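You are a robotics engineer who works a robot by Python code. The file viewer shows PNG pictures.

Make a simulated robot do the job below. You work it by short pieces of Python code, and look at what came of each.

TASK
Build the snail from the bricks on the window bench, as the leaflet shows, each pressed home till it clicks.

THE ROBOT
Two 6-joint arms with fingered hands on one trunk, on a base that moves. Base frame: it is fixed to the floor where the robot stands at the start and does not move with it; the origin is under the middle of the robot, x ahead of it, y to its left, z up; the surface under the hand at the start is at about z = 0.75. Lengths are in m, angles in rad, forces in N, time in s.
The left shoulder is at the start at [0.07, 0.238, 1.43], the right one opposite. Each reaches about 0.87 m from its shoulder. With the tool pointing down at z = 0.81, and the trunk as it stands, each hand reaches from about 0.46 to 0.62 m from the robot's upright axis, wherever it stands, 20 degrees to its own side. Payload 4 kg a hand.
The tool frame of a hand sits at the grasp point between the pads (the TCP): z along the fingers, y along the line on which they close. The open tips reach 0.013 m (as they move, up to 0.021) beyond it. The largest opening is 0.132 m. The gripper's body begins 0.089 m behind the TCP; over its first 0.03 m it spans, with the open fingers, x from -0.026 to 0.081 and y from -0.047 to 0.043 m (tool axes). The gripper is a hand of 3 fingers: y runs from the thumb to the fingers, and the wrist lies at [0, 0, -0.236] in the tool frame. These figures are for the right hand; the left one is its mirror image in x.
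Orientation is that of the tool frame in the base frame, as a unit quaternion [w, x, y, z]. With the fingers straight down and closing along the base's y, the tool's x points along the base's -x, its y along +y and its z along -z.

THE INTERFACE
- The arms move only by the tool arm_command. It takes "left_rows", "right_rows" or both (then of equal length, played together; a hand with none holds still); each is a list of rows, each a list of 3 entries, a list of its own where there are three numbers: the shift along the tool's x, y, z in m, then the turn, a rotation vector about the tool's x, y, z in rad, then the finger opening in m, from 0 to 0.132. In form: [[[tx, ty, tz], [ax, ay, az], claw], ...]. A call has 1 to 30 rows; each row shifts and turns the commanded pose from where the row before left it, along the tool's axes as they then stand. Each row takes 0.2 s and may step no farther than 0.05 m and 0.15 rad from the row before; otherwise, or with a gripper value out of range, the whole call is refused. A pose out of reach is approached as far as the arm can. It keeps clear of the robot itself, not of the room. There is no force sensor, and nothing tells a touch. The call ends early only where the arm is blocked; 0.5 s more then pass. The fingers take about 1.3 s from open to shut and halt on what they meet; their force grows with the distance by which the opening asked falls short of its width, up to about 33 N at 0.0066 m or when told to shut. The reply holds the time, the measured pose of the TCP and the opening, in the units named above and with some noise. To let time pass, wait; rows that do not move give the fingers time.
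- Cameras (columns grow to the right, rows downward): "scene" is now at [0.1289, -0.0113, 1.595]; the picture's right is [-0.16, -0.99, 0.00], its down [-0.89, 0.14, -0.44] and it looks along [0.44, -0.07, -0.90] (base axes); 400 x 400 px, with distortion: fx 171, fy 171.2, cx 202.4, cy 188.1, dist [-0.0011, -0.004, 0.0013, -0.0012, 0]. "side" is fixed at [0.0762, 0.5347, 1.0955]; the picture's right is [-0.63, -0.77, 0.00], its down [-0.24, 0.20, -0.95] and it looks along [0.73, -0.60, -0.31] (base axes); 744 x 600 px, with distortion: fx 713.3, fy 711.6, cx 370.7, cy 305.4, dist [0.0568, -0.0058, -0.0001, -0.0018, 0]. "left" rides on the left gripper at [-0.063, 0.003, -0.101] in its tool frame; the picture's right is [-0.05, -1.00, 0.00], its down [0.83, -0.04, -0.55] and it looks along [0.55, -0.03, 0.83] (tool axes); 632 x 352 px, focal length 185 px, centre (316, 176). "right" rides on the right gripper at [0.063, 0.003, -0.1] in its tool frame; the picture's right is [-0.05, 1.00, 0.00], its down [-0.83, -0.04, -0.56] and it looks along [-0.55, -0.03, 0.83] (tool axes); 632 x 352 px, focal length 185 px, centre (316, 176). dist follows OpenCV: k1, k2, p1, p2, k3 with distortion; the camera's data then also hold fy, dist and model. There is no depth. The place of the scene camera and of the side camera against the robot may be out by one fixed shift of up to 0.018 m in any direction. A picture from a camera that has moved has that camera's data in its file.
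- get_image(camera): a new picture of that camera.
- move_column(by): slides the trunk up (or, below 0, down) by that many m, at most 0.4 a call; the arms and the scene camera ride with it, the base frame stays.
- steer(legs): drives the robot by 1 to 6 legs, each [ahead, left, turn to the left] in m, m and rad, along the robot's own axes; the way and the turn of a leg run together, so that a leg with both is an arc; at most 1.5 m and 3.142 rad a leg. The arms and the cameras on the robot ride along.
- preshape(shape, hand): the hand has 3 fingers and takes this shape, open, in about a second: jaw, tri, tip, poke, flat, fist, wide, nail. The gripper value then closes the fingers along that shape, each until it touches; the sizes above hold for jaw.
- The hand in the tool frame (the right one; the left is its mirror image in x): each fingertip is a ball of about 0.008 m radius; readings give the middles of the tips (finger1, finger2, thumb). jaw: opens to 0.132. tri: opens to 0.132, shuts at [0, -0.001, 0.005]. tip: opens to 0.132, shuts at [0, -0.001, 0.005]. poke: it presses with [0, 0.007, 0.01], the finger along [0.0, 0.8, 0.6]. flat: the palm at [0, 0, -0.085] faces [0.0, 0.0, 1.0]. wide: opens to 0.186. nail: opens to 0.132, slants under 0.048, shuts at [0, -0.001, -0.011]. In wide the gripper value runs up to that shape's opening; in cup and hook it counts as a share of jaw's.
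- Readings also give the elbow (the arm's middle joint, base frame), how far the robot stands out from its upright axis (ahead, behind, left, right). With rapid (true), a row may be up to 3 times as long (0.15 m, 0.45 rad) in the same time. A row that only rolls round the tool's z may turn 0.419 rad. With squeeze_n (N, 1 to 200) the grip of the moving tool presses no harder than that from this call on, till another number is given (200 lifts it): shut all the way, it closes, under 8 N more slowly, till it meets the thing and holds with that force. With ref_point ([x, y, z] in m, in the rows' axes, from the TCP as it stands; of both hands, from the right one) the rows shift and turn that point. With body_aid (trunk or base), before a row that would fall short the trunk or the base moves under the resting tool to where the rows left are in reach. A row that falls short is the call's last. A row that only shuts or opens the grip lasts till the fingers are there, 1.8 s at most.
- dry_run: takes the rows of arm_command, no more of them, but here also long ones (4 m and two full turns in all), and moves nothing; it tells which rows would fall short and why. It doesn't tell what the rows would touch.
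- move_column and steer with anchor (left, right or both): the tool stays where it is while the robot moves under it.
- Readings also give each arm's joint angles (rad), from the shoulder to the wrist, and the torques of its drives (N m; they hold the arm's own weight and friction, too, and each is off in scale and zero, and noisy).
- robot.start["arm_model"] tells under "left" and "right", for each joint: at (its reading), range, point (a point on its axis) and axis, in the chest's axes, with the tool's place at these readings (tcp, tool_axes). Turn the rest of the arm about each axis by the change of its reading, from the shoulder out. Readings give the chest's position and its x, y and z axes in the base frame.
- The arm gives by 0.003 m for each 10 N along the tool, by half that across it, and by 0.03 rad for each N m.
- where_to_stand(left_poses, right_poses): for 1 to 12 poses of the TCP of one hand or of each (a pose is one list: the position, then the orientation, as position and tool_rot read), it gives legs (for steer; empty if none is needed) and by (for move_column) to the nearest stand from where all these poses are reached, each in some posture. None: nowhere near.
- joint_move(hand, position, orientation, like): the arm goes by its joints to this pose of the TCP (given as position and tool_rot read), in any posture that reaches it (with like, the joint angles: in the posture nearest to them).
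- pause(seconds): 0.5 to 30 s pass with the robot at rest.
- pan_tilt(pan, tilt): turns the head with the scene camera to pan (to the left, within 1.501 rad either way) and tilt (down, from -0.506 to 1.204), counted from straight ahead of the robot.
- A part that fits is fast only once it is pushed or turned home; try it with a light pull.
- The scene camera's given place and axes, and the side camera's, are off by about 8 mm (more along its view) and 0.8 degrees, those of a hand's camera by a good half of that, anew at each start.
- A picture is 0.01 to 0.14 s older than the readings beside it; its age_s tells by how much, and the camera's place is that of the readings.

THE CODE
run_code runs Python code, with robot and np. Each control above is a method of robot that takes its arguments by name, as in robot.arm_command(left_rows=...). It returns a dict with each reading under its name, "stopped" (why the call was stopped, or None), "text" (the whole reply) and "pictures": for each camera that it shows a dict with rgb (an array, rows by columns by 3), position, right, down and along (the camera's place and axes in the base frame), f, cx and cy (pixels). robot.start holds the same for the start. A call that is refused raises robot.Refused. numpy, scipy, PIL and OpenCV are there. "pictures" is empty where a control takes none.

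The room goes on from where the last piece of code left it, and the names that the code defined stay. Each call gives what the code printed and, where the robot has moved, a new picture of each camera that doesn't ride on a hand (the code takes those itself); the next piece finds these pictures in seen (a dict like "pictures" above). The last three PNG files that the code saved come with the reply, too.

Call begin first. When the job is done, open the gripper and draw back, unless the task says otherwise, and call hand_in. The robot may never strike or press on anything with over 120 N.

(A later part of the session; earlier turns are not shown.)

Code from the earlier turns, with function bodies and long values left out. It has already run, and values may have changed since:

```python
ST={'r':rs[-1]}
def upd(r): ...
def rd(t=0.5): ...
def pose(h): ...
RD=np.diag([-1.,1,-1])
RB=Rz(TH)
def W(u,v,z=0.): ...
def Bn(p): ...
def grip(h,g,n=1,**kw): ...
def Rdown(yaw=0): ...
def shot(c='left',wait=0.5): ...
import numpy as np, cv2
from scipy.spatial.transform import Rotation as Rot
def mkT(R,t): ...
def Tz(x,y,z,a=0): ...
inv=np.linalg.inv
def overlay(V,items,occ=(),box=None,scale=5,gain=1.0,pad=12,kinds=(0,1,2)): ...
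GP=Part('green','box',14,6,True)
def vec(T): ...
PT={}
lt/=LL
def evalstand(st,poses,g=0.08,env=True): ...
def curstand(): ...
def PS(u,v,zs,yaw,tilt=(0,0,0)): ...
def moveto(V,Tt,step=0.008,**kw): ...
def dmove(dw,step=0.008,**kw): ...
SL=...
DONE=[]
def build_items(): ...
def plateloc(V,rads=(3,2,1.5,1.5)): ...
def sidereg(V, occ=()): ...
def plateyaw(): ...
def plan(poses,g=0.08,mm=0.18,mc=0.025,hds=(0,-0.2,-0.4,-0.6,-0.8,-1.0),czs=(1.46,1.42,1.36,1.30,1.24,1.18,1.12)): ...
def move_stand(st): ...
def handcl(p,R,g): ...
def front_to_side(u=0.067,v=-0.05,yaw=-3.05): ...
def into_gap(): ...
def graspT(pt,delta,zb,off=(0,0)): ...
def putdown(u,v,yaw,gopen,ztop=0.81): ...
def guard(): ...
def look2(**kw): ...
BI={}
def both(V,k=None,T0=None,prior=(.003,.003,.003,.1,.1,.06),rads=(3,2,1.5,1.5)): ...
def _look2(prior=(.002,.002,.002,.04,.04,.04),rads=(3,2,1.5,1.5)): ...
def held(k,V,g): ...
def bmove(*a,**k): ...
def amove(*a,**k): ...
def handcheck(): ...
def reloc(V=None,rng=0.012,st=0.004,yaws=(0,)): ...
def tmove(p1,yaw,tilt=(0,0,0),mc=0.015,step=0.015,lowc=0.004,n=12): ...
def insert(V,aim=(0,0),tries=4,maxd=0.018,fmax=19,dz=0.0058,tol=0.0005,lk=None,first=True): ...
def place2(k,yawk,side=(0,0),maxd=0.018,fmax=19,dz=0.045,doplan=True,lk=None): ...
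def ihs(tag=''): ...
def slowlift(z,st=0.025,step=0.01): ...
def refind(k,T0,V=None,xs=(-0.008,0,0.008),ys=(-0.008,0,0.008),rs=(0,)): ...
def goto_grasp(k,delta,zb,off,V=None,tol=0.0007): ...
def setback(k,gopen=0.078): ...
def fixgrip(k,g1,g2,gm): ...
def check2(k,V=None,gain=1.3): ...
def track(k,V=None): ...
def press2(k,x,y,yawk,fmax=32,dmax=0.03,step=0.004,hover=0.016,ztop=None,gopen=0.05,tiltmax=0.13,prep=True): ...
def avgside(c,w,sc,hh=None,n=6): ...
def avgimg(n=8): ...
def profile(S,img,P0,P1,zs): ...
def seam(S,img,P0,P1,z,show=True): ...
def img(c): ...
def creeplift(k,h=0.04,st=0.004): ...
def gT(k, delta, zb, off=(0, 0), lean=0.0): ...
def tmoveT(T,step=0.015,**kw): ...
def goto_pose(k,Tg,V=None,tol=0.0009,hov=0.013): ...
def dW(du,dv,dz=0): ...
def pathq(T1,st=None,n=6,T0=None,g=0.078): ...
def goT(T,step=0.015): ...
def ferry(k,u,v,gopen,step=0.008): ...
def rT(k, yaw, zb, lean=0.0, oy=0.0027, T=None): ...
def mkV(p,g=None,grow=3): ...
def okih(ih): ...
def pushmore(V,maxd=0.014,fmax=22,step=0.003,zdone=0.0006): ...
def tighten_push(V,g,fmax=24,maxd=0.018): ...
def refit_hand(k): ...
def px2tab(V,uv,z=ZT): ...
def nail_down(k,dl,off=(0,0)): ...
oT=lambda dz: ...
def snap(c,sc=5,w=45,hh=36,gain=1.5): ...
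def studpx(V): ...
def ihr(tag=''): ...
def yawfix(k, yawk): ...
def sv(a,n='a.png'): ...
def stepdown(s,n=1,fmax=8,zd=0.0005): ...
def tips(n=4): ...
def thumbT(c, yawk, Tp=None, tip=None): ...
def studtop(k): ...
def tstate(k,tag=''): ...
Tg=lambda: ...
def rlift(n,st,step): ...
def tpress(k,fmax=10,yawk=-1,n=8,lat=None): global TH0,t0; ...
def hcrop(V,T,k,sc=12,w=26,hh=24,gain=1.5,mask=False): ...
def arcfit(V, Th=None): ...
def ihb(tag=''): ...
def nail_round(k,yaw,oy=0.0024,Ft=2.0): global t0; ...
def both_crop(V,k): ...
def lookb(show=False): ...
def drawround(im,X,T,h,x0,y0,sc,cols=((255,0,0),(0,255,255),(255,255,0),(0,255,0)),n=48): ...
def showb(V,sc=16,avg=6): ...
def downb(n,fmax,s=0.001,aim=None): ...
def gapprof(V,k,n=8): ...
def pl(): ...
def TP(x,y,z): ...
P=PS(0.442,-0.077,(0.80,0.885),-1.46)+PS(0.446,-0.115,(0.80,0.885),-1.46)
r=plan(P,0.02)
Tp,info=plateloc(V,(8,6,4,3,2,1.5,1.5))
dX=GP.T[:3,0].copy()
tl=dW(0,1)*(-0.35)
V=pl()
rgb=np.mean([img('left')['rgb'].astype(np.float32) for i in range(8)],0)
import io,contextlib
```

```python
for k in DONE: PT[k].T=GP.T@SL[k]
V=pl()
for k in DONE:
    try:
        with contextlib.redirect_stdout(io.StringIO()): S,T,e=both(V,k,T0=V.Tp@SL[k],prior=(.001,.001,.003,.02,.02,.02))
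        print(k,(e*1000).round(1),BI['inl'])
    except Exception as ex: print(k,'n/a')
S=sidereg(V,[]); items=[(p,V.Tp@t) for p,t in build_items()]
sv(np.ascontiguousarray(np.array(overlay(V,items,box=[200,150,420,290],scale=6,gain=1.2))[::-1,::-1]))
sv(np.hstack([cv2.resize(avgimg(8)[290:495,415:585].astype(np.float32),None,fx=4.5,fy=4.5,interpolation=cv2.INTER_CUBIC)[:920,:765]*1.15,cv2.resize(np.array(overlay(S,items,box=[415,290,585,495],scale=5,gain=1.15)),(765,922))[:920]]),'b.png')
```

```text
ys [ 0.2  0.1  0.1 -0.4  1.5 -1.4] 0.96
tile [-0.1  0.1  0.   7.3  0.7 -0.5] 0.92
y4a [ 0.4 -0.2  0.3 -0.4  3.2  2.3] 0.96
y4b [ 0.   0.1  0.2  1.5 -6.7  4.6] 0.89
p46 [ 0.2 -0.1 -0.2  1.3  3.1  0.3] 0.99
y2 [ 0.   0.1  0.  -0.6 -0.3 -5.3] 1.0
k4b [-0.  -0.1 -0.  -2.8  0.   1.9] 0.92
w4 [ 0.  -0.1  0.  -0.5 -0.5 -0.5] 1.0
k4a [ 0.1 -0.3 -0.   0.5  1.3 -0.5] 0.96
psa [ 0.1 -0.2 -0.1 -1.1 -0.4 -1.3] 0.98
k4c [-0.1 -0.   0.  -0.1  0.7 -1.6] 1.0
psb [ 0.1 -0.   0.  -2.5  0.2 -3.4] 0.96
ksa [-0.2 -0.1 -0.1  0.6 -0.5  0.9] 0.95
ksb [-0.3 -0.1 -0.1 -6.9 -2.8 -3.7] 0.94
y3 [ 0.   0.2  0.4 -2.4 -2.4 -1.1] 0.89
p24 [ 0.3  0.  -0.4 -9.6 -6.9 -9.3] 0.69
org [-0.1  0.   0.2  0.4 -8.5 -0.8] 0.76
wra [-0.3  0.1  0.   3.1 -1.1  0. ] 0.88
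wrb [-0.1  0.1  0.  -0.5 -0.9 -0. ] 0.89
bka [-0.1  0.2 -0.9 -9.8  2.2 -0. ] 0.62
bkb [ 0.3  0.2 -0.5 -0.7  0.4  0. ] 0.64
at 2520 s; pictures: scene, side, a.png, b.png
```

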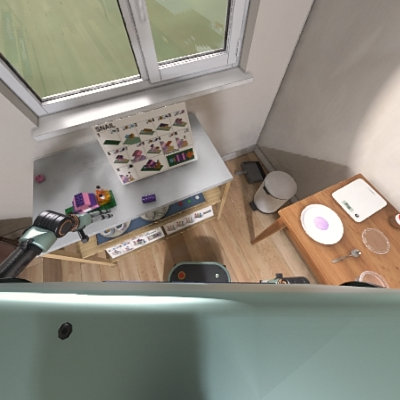

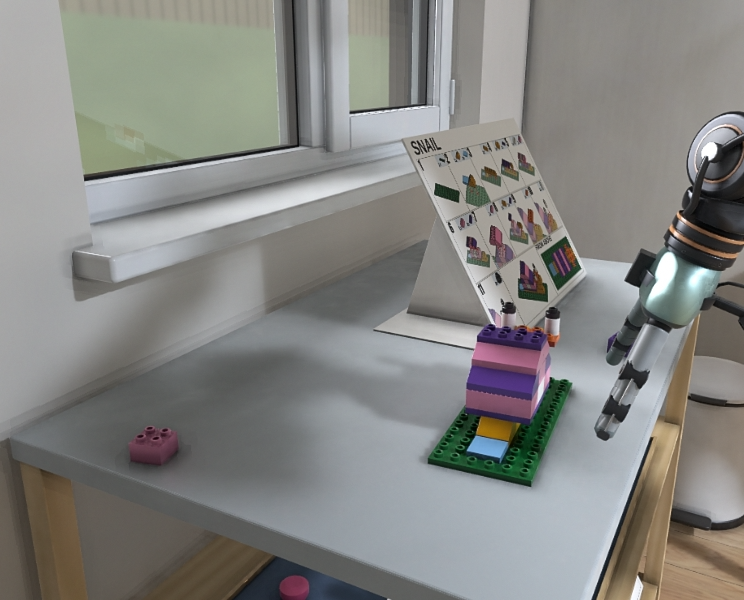

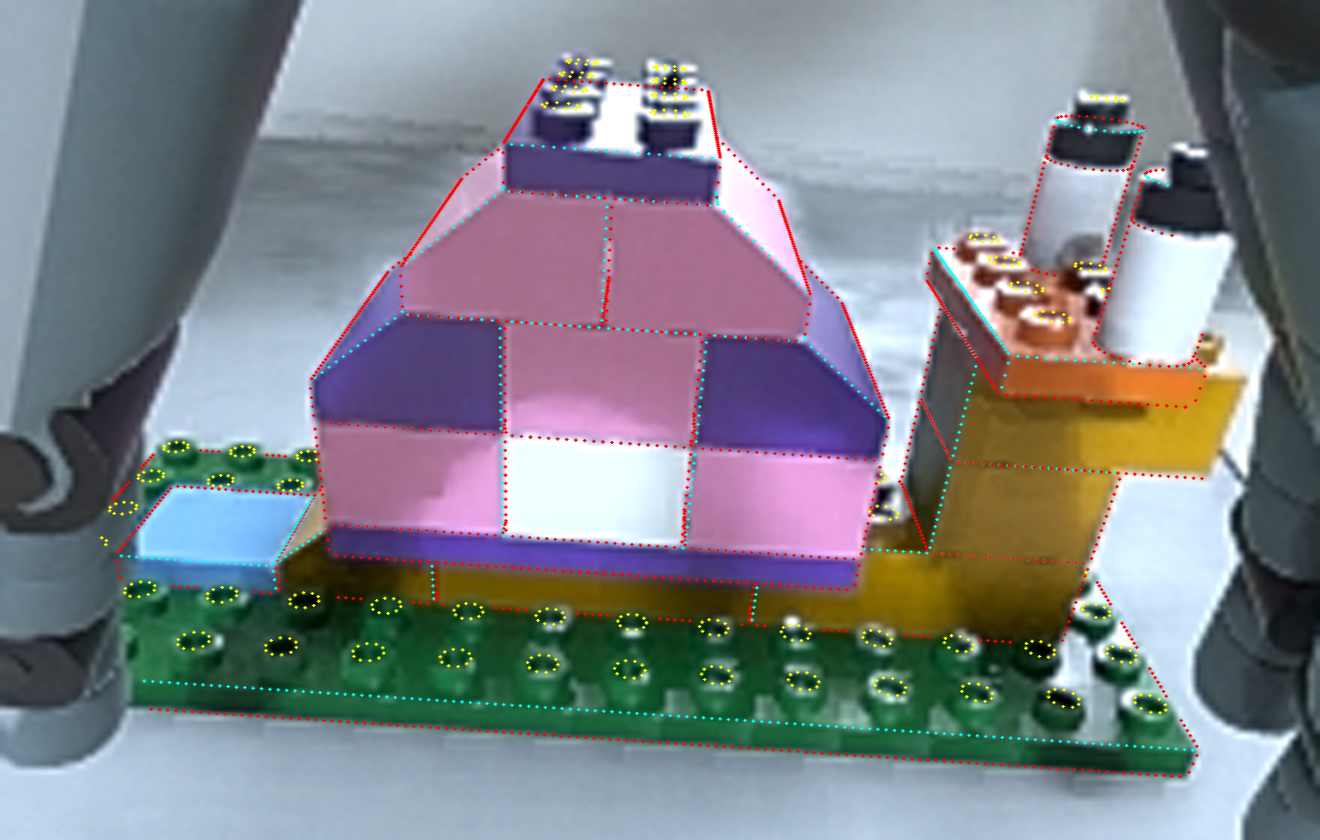

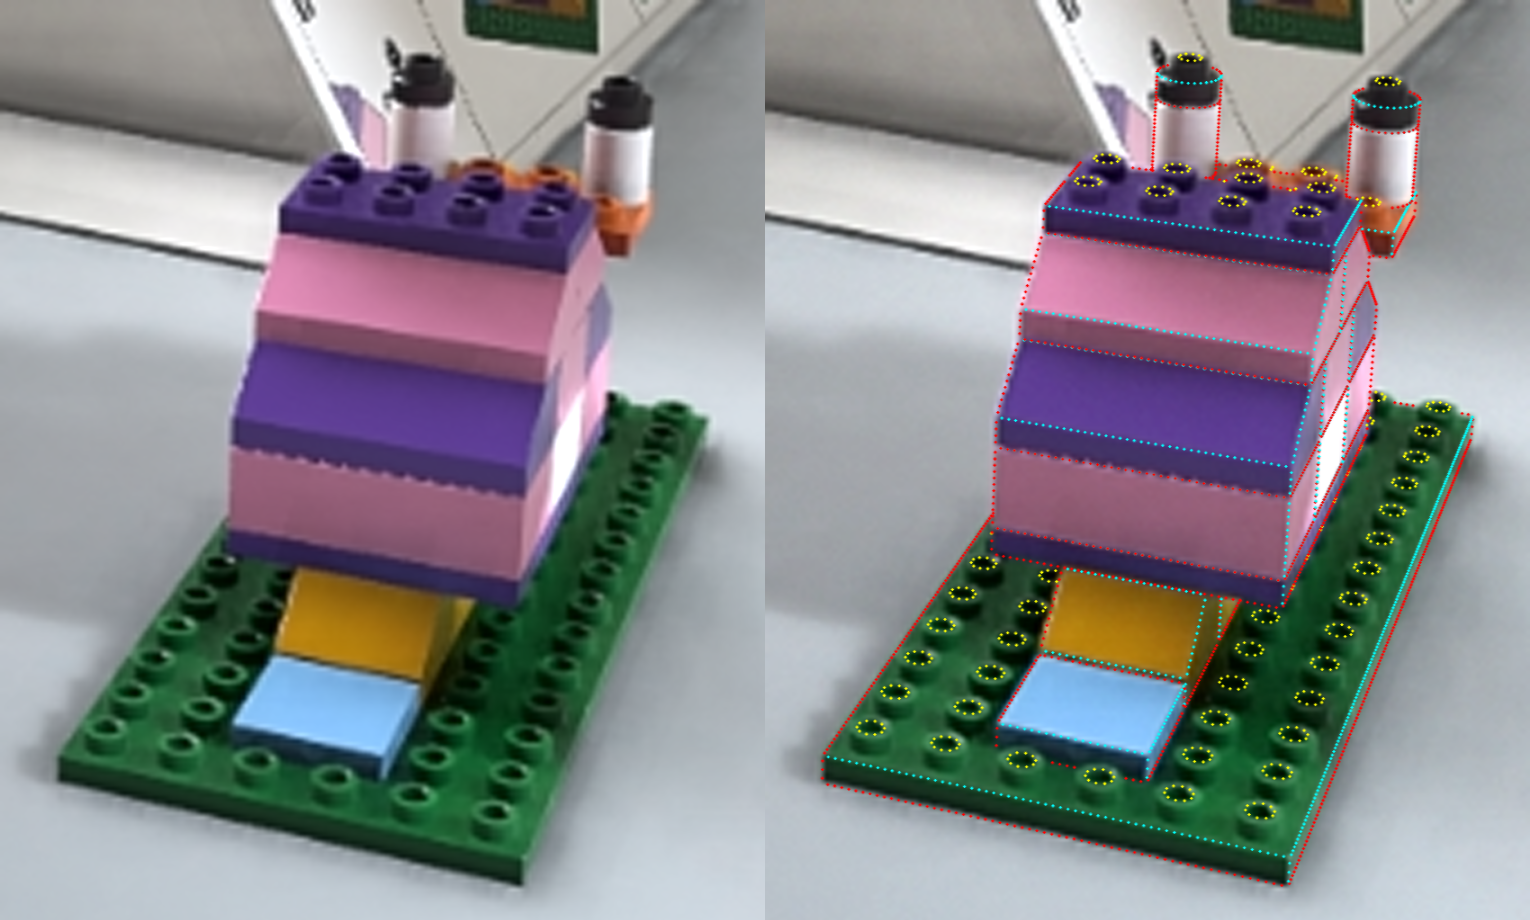

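```python
tmove(W(0.36,-0.21,0.885),-3.03,step=0.015)
tl2=dW(0,1)*(-0.25); Tl=mkT(Rot.from_rotvec(tl2).as_matrix()@Rdown(-3.3),W(0.475,-0.505,0.84))
tmove(W(0.37,-0.42,0.88),-3.14,step=0.02)
pathq(Tl,None,4,g=0.132)
try:
    tmove(W(0.475,-0.505,0.84),-3.3,tilt=tl2,step=0.015)
except Exception as ex: print('skip',ex)
V=mkV(shot()); rgb=np.mean([img('left')['rgb'].astype(np.float32) for i in range(8)],0)
# rectify the leaflet's face
a,b=np.meshgrid(np.arange(0,0.44,0.0003),np.arange(0.13,-0.005,-0.0003))
X=np.array([0.5402,-0.3485,0.7508])+b[...,None]*lt+a[...,None]*np.array([0,-1,0]); q=V.pj(X.reshape(-1,3)@RB.T).reshape(*a.shape,2).astype(np.float32)
sv(cv2.remap(rgb,q[...,0],q[...,1],cv2.INTER_CUBIC)*1.3); sv(cv2.resize(rgb,None,fx=2,fy=2,interpolation=cv2.INTER_CUBIC)[::-1,::-1],'b.png')
```

```text
[ 0.369 -0.42   0.881] (np.float64(0.294), np.float64(0.12), array([ 0.06,  0.11,  0.  ,  1.83,  0.11, -1.88, -1.14])) 0.188
   [ 0.404 -0.448  0.867] (np.float64(0.274), np.float64(0.25), array([ 0.13,  0.03,  0.  ,  1.7 , -0.01, -1.76, -1.23])) 0.154
   [ 0.44  -0.477  0.854] (np.float64(0.253), np.float64(0.4), array([ 0.2 , -0.03,  0.  ,  1.56, -0.11, -1.61, -1.28])) 0.117
   [ 0.475 -0.505  0.84 ] (np.float64(0.231), np.float64(0.56), array([ 0.29, -0.08,  0.  ,  1.39, -0.18, -1.45, -1.32])) 0.077
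at 2528 s; pictures: scene, side, a.png, b.png
```

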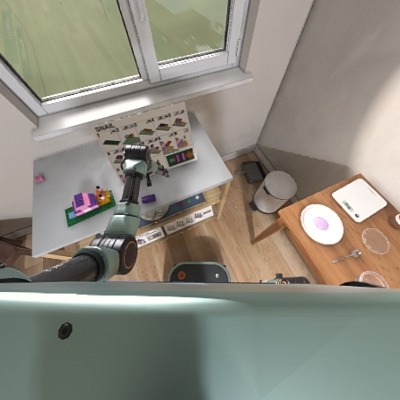

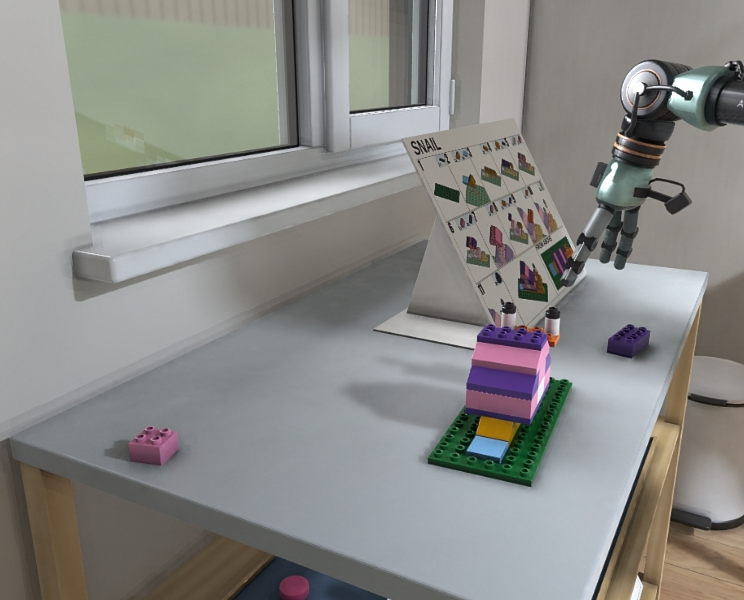

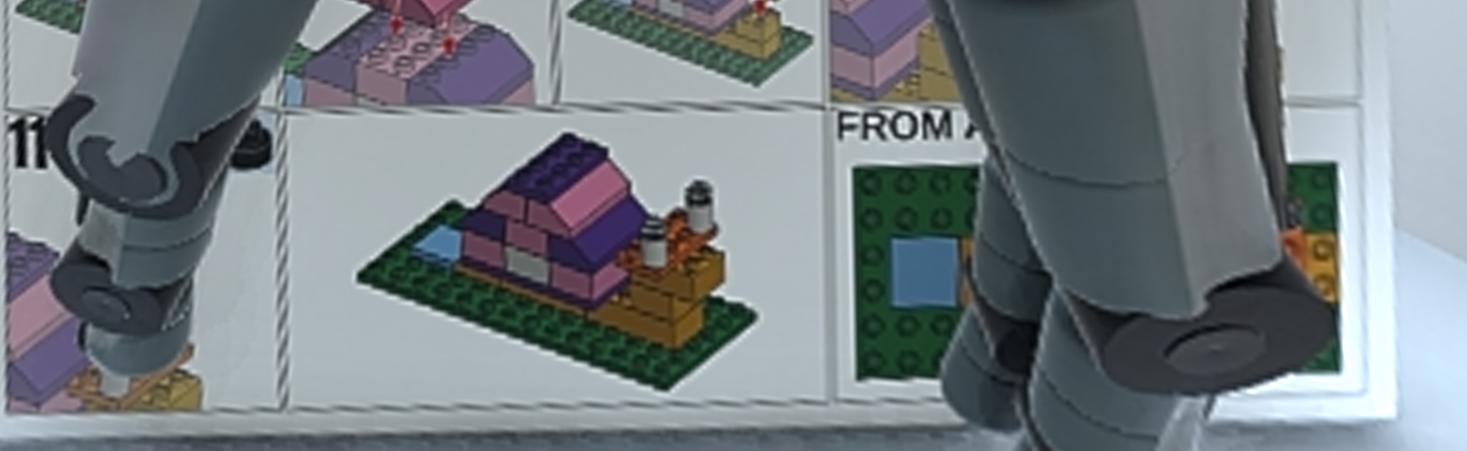

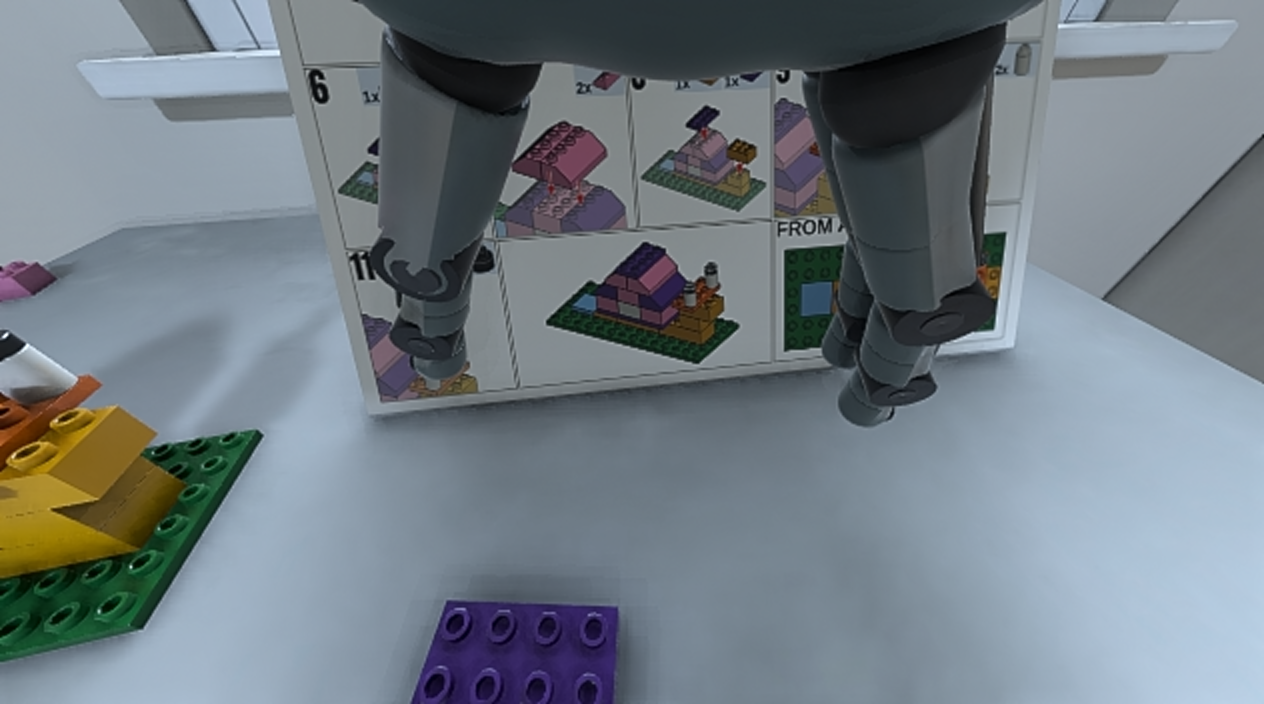

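```python
grip('left',0.012); V=mkV(shot()); rgb=np.mean([img('left')['rgb'].astype(np.float32) for i in range(8)],0)
a,b=np.meshgrid(np.arange(0.24,0.43,0.00018),np.arange(0.11,0.0,-0.00018))
X=np.array([0.5402,-0.3485,0.7508])+b[...,None]*lt+a[...,None]*np.array([0,-1,0]); q=V.pj(X.reshape(-1,3)@RB.T).reshape(*a.shape,2).astype(np.float32)
sv(cv2.remap(rgb,q[...,0],q[...,1],cv2.INTER_CUBIC)*1.4)
tmove(W(0.38,-0.43,0.90),-3.1,step=0.02); grip('left',0.132)
tmove(W(0.33,-0.38,0.95),-2.4,step=0.02)
bmove(-0.25,-0.50); rd(2); print(curstand(),Bn(pose('left')[0]),ST['r']['left_grip_width'],ST['r']['right_grip_width'])
```

```text
goy err [0.0029 0.0018 0.0023] [ 0.0024 -0.0016  0.0002]
Traceback (most recent call last):
  File "code285", line 7, in <module>
    tmove(W(0.33,-0.38,0.95),-2.4,step=0.02)
    ~~~~~^^^^^^^^^^^^^^^^^^^^^^^^^^^^^^^^^^^
  File "code111", line 4, in tmove
    m,cl,Q=evalstand(curstand(),ps,gnow()); assert m>0.03 and cl>mc,('path',m,cl)
                                                   ^^^^^^^^^^^^^^^^
AssertionError: ('path', np.float64(-0.0030049274284991156), -1)
at 2534 s; pictures: scene, side, a.png
```

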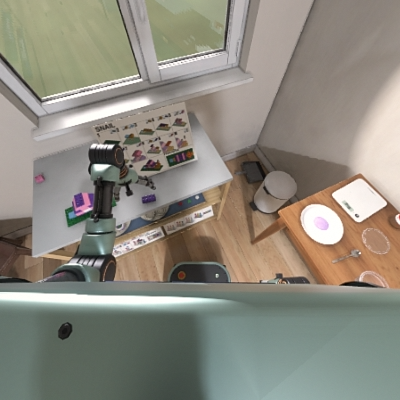

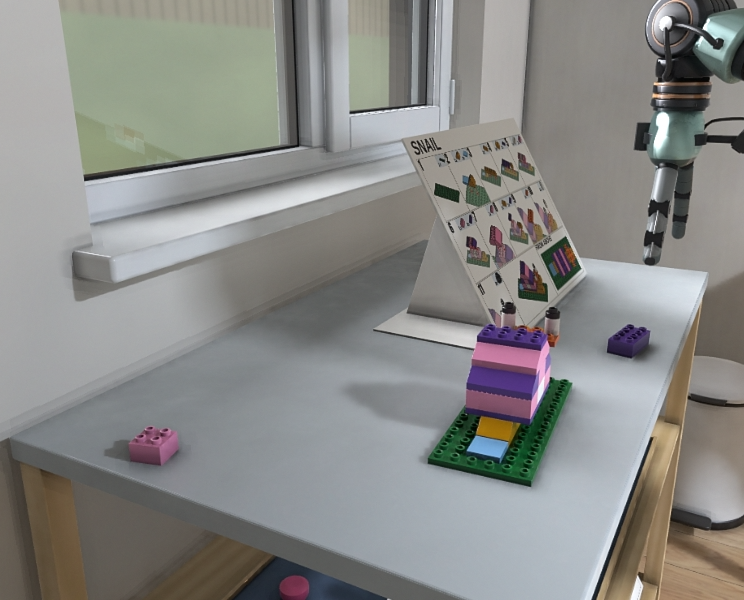

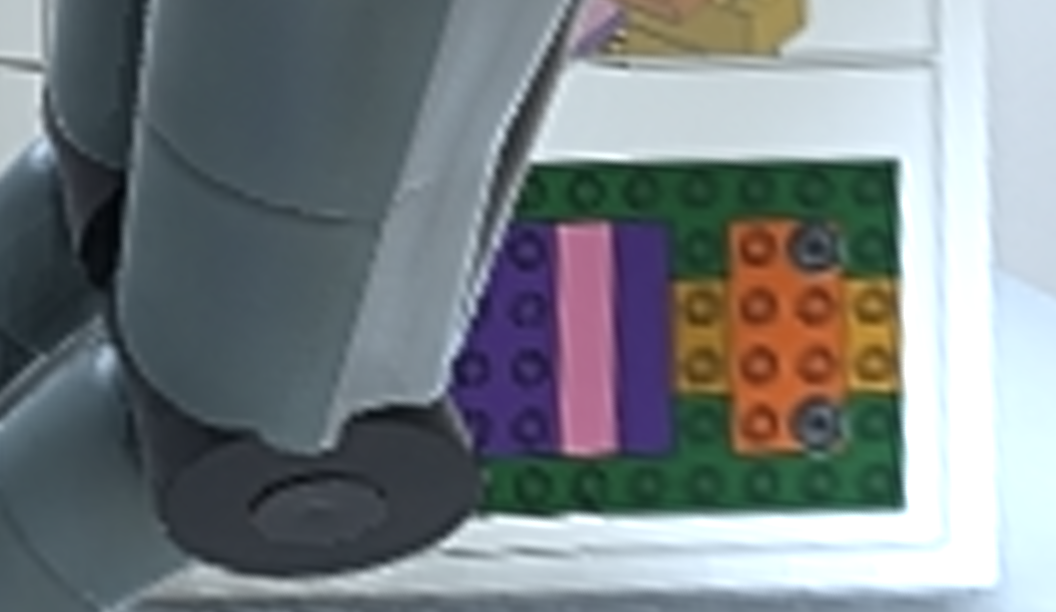

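```python
tmove(W(0.32,-0.40,0.885),-3.1,step=0.015); r=rd(2)
print(Bn(pose('left')[0]),r['left_grip_width'],Bn(np.array(r['right_position'])),r['right_grip_width'],r['right_joint torques'])
p=img('right'); sv(cv2.resize(p['rgb'],None,fx=1.5,fy=1.5),'b.png')
upd(robot.pan_tilt(pan=-0.9,tilt=1.1)); p=img('scene'); sv(cv2.resize(p['rgb'],None,fx=2,fy=2,interpolation=cv2.INTER_CUBIC))
upd(robot.pan_tilt(pan=0.3,tilt=1.0))
```

```text
[ 0.319  -0.399   0.8851] 0.1311 [-0.151  -0.8301  0.6796] 0.0201 [-5.98, 1.13, -1.45, 2.92, 0.07, 0.01, 0.15]
at 2541 s; pictures: scene, side, b.png, a.png
```

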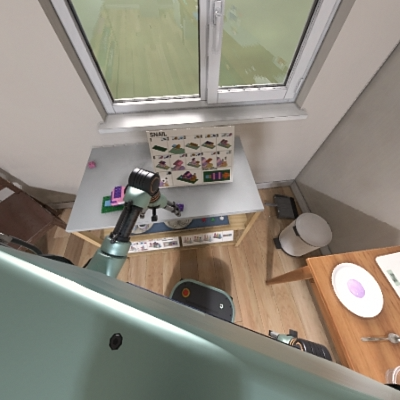

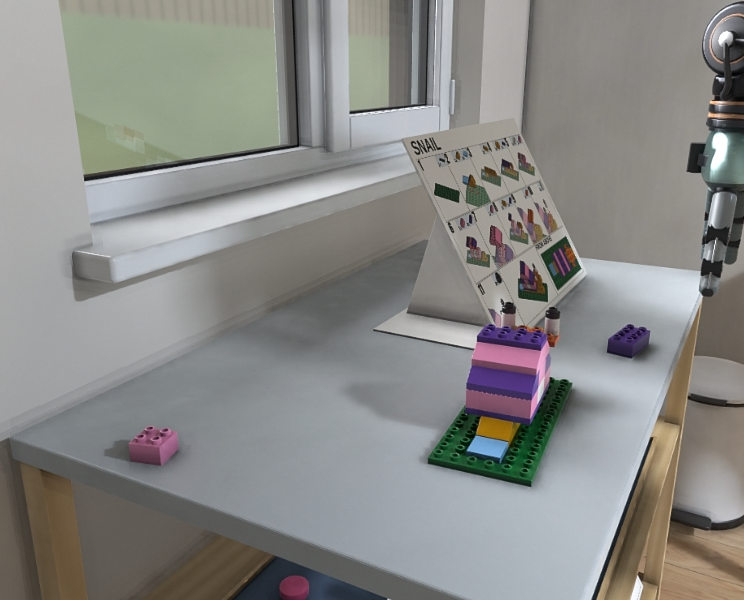

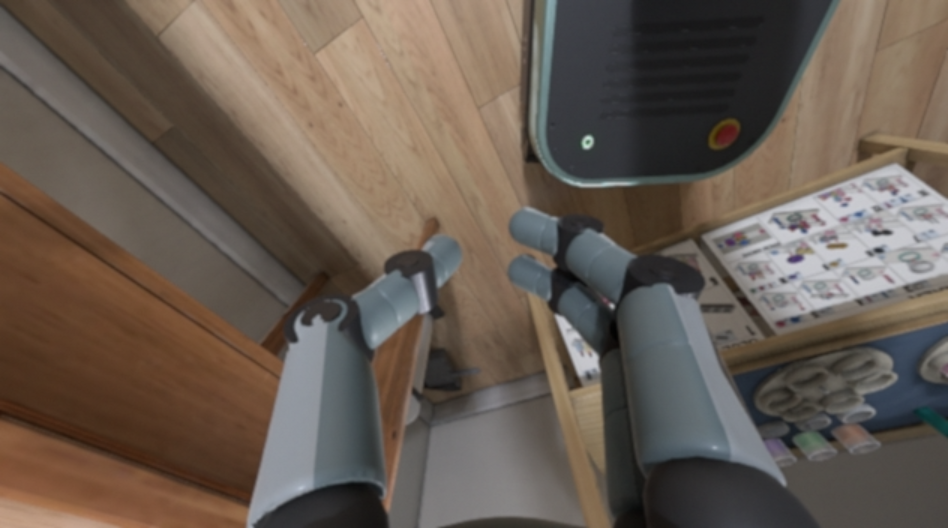

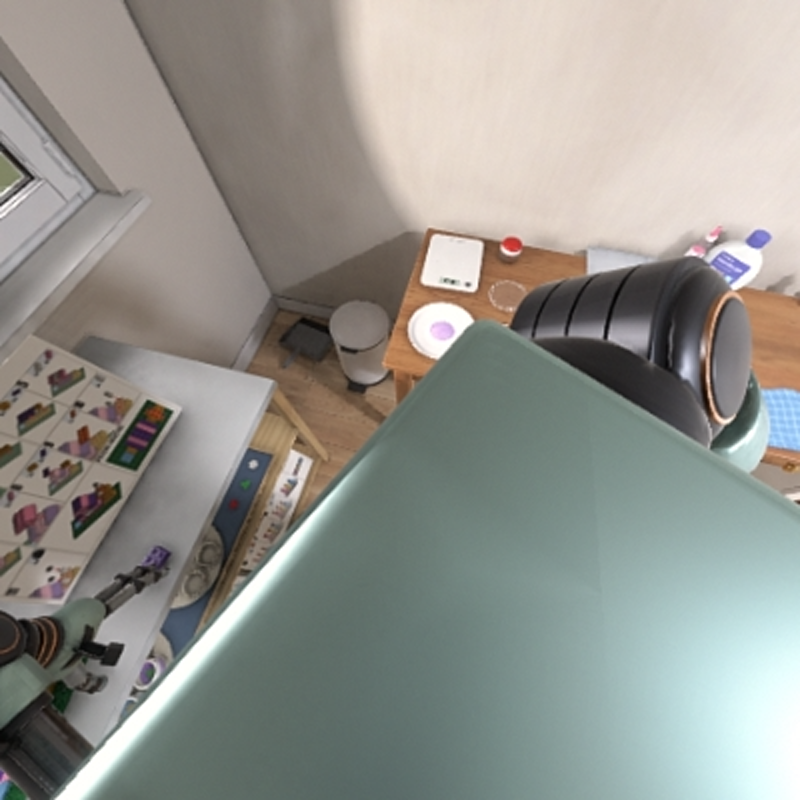

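Request:
hand_in()

```text
Handed in.
```

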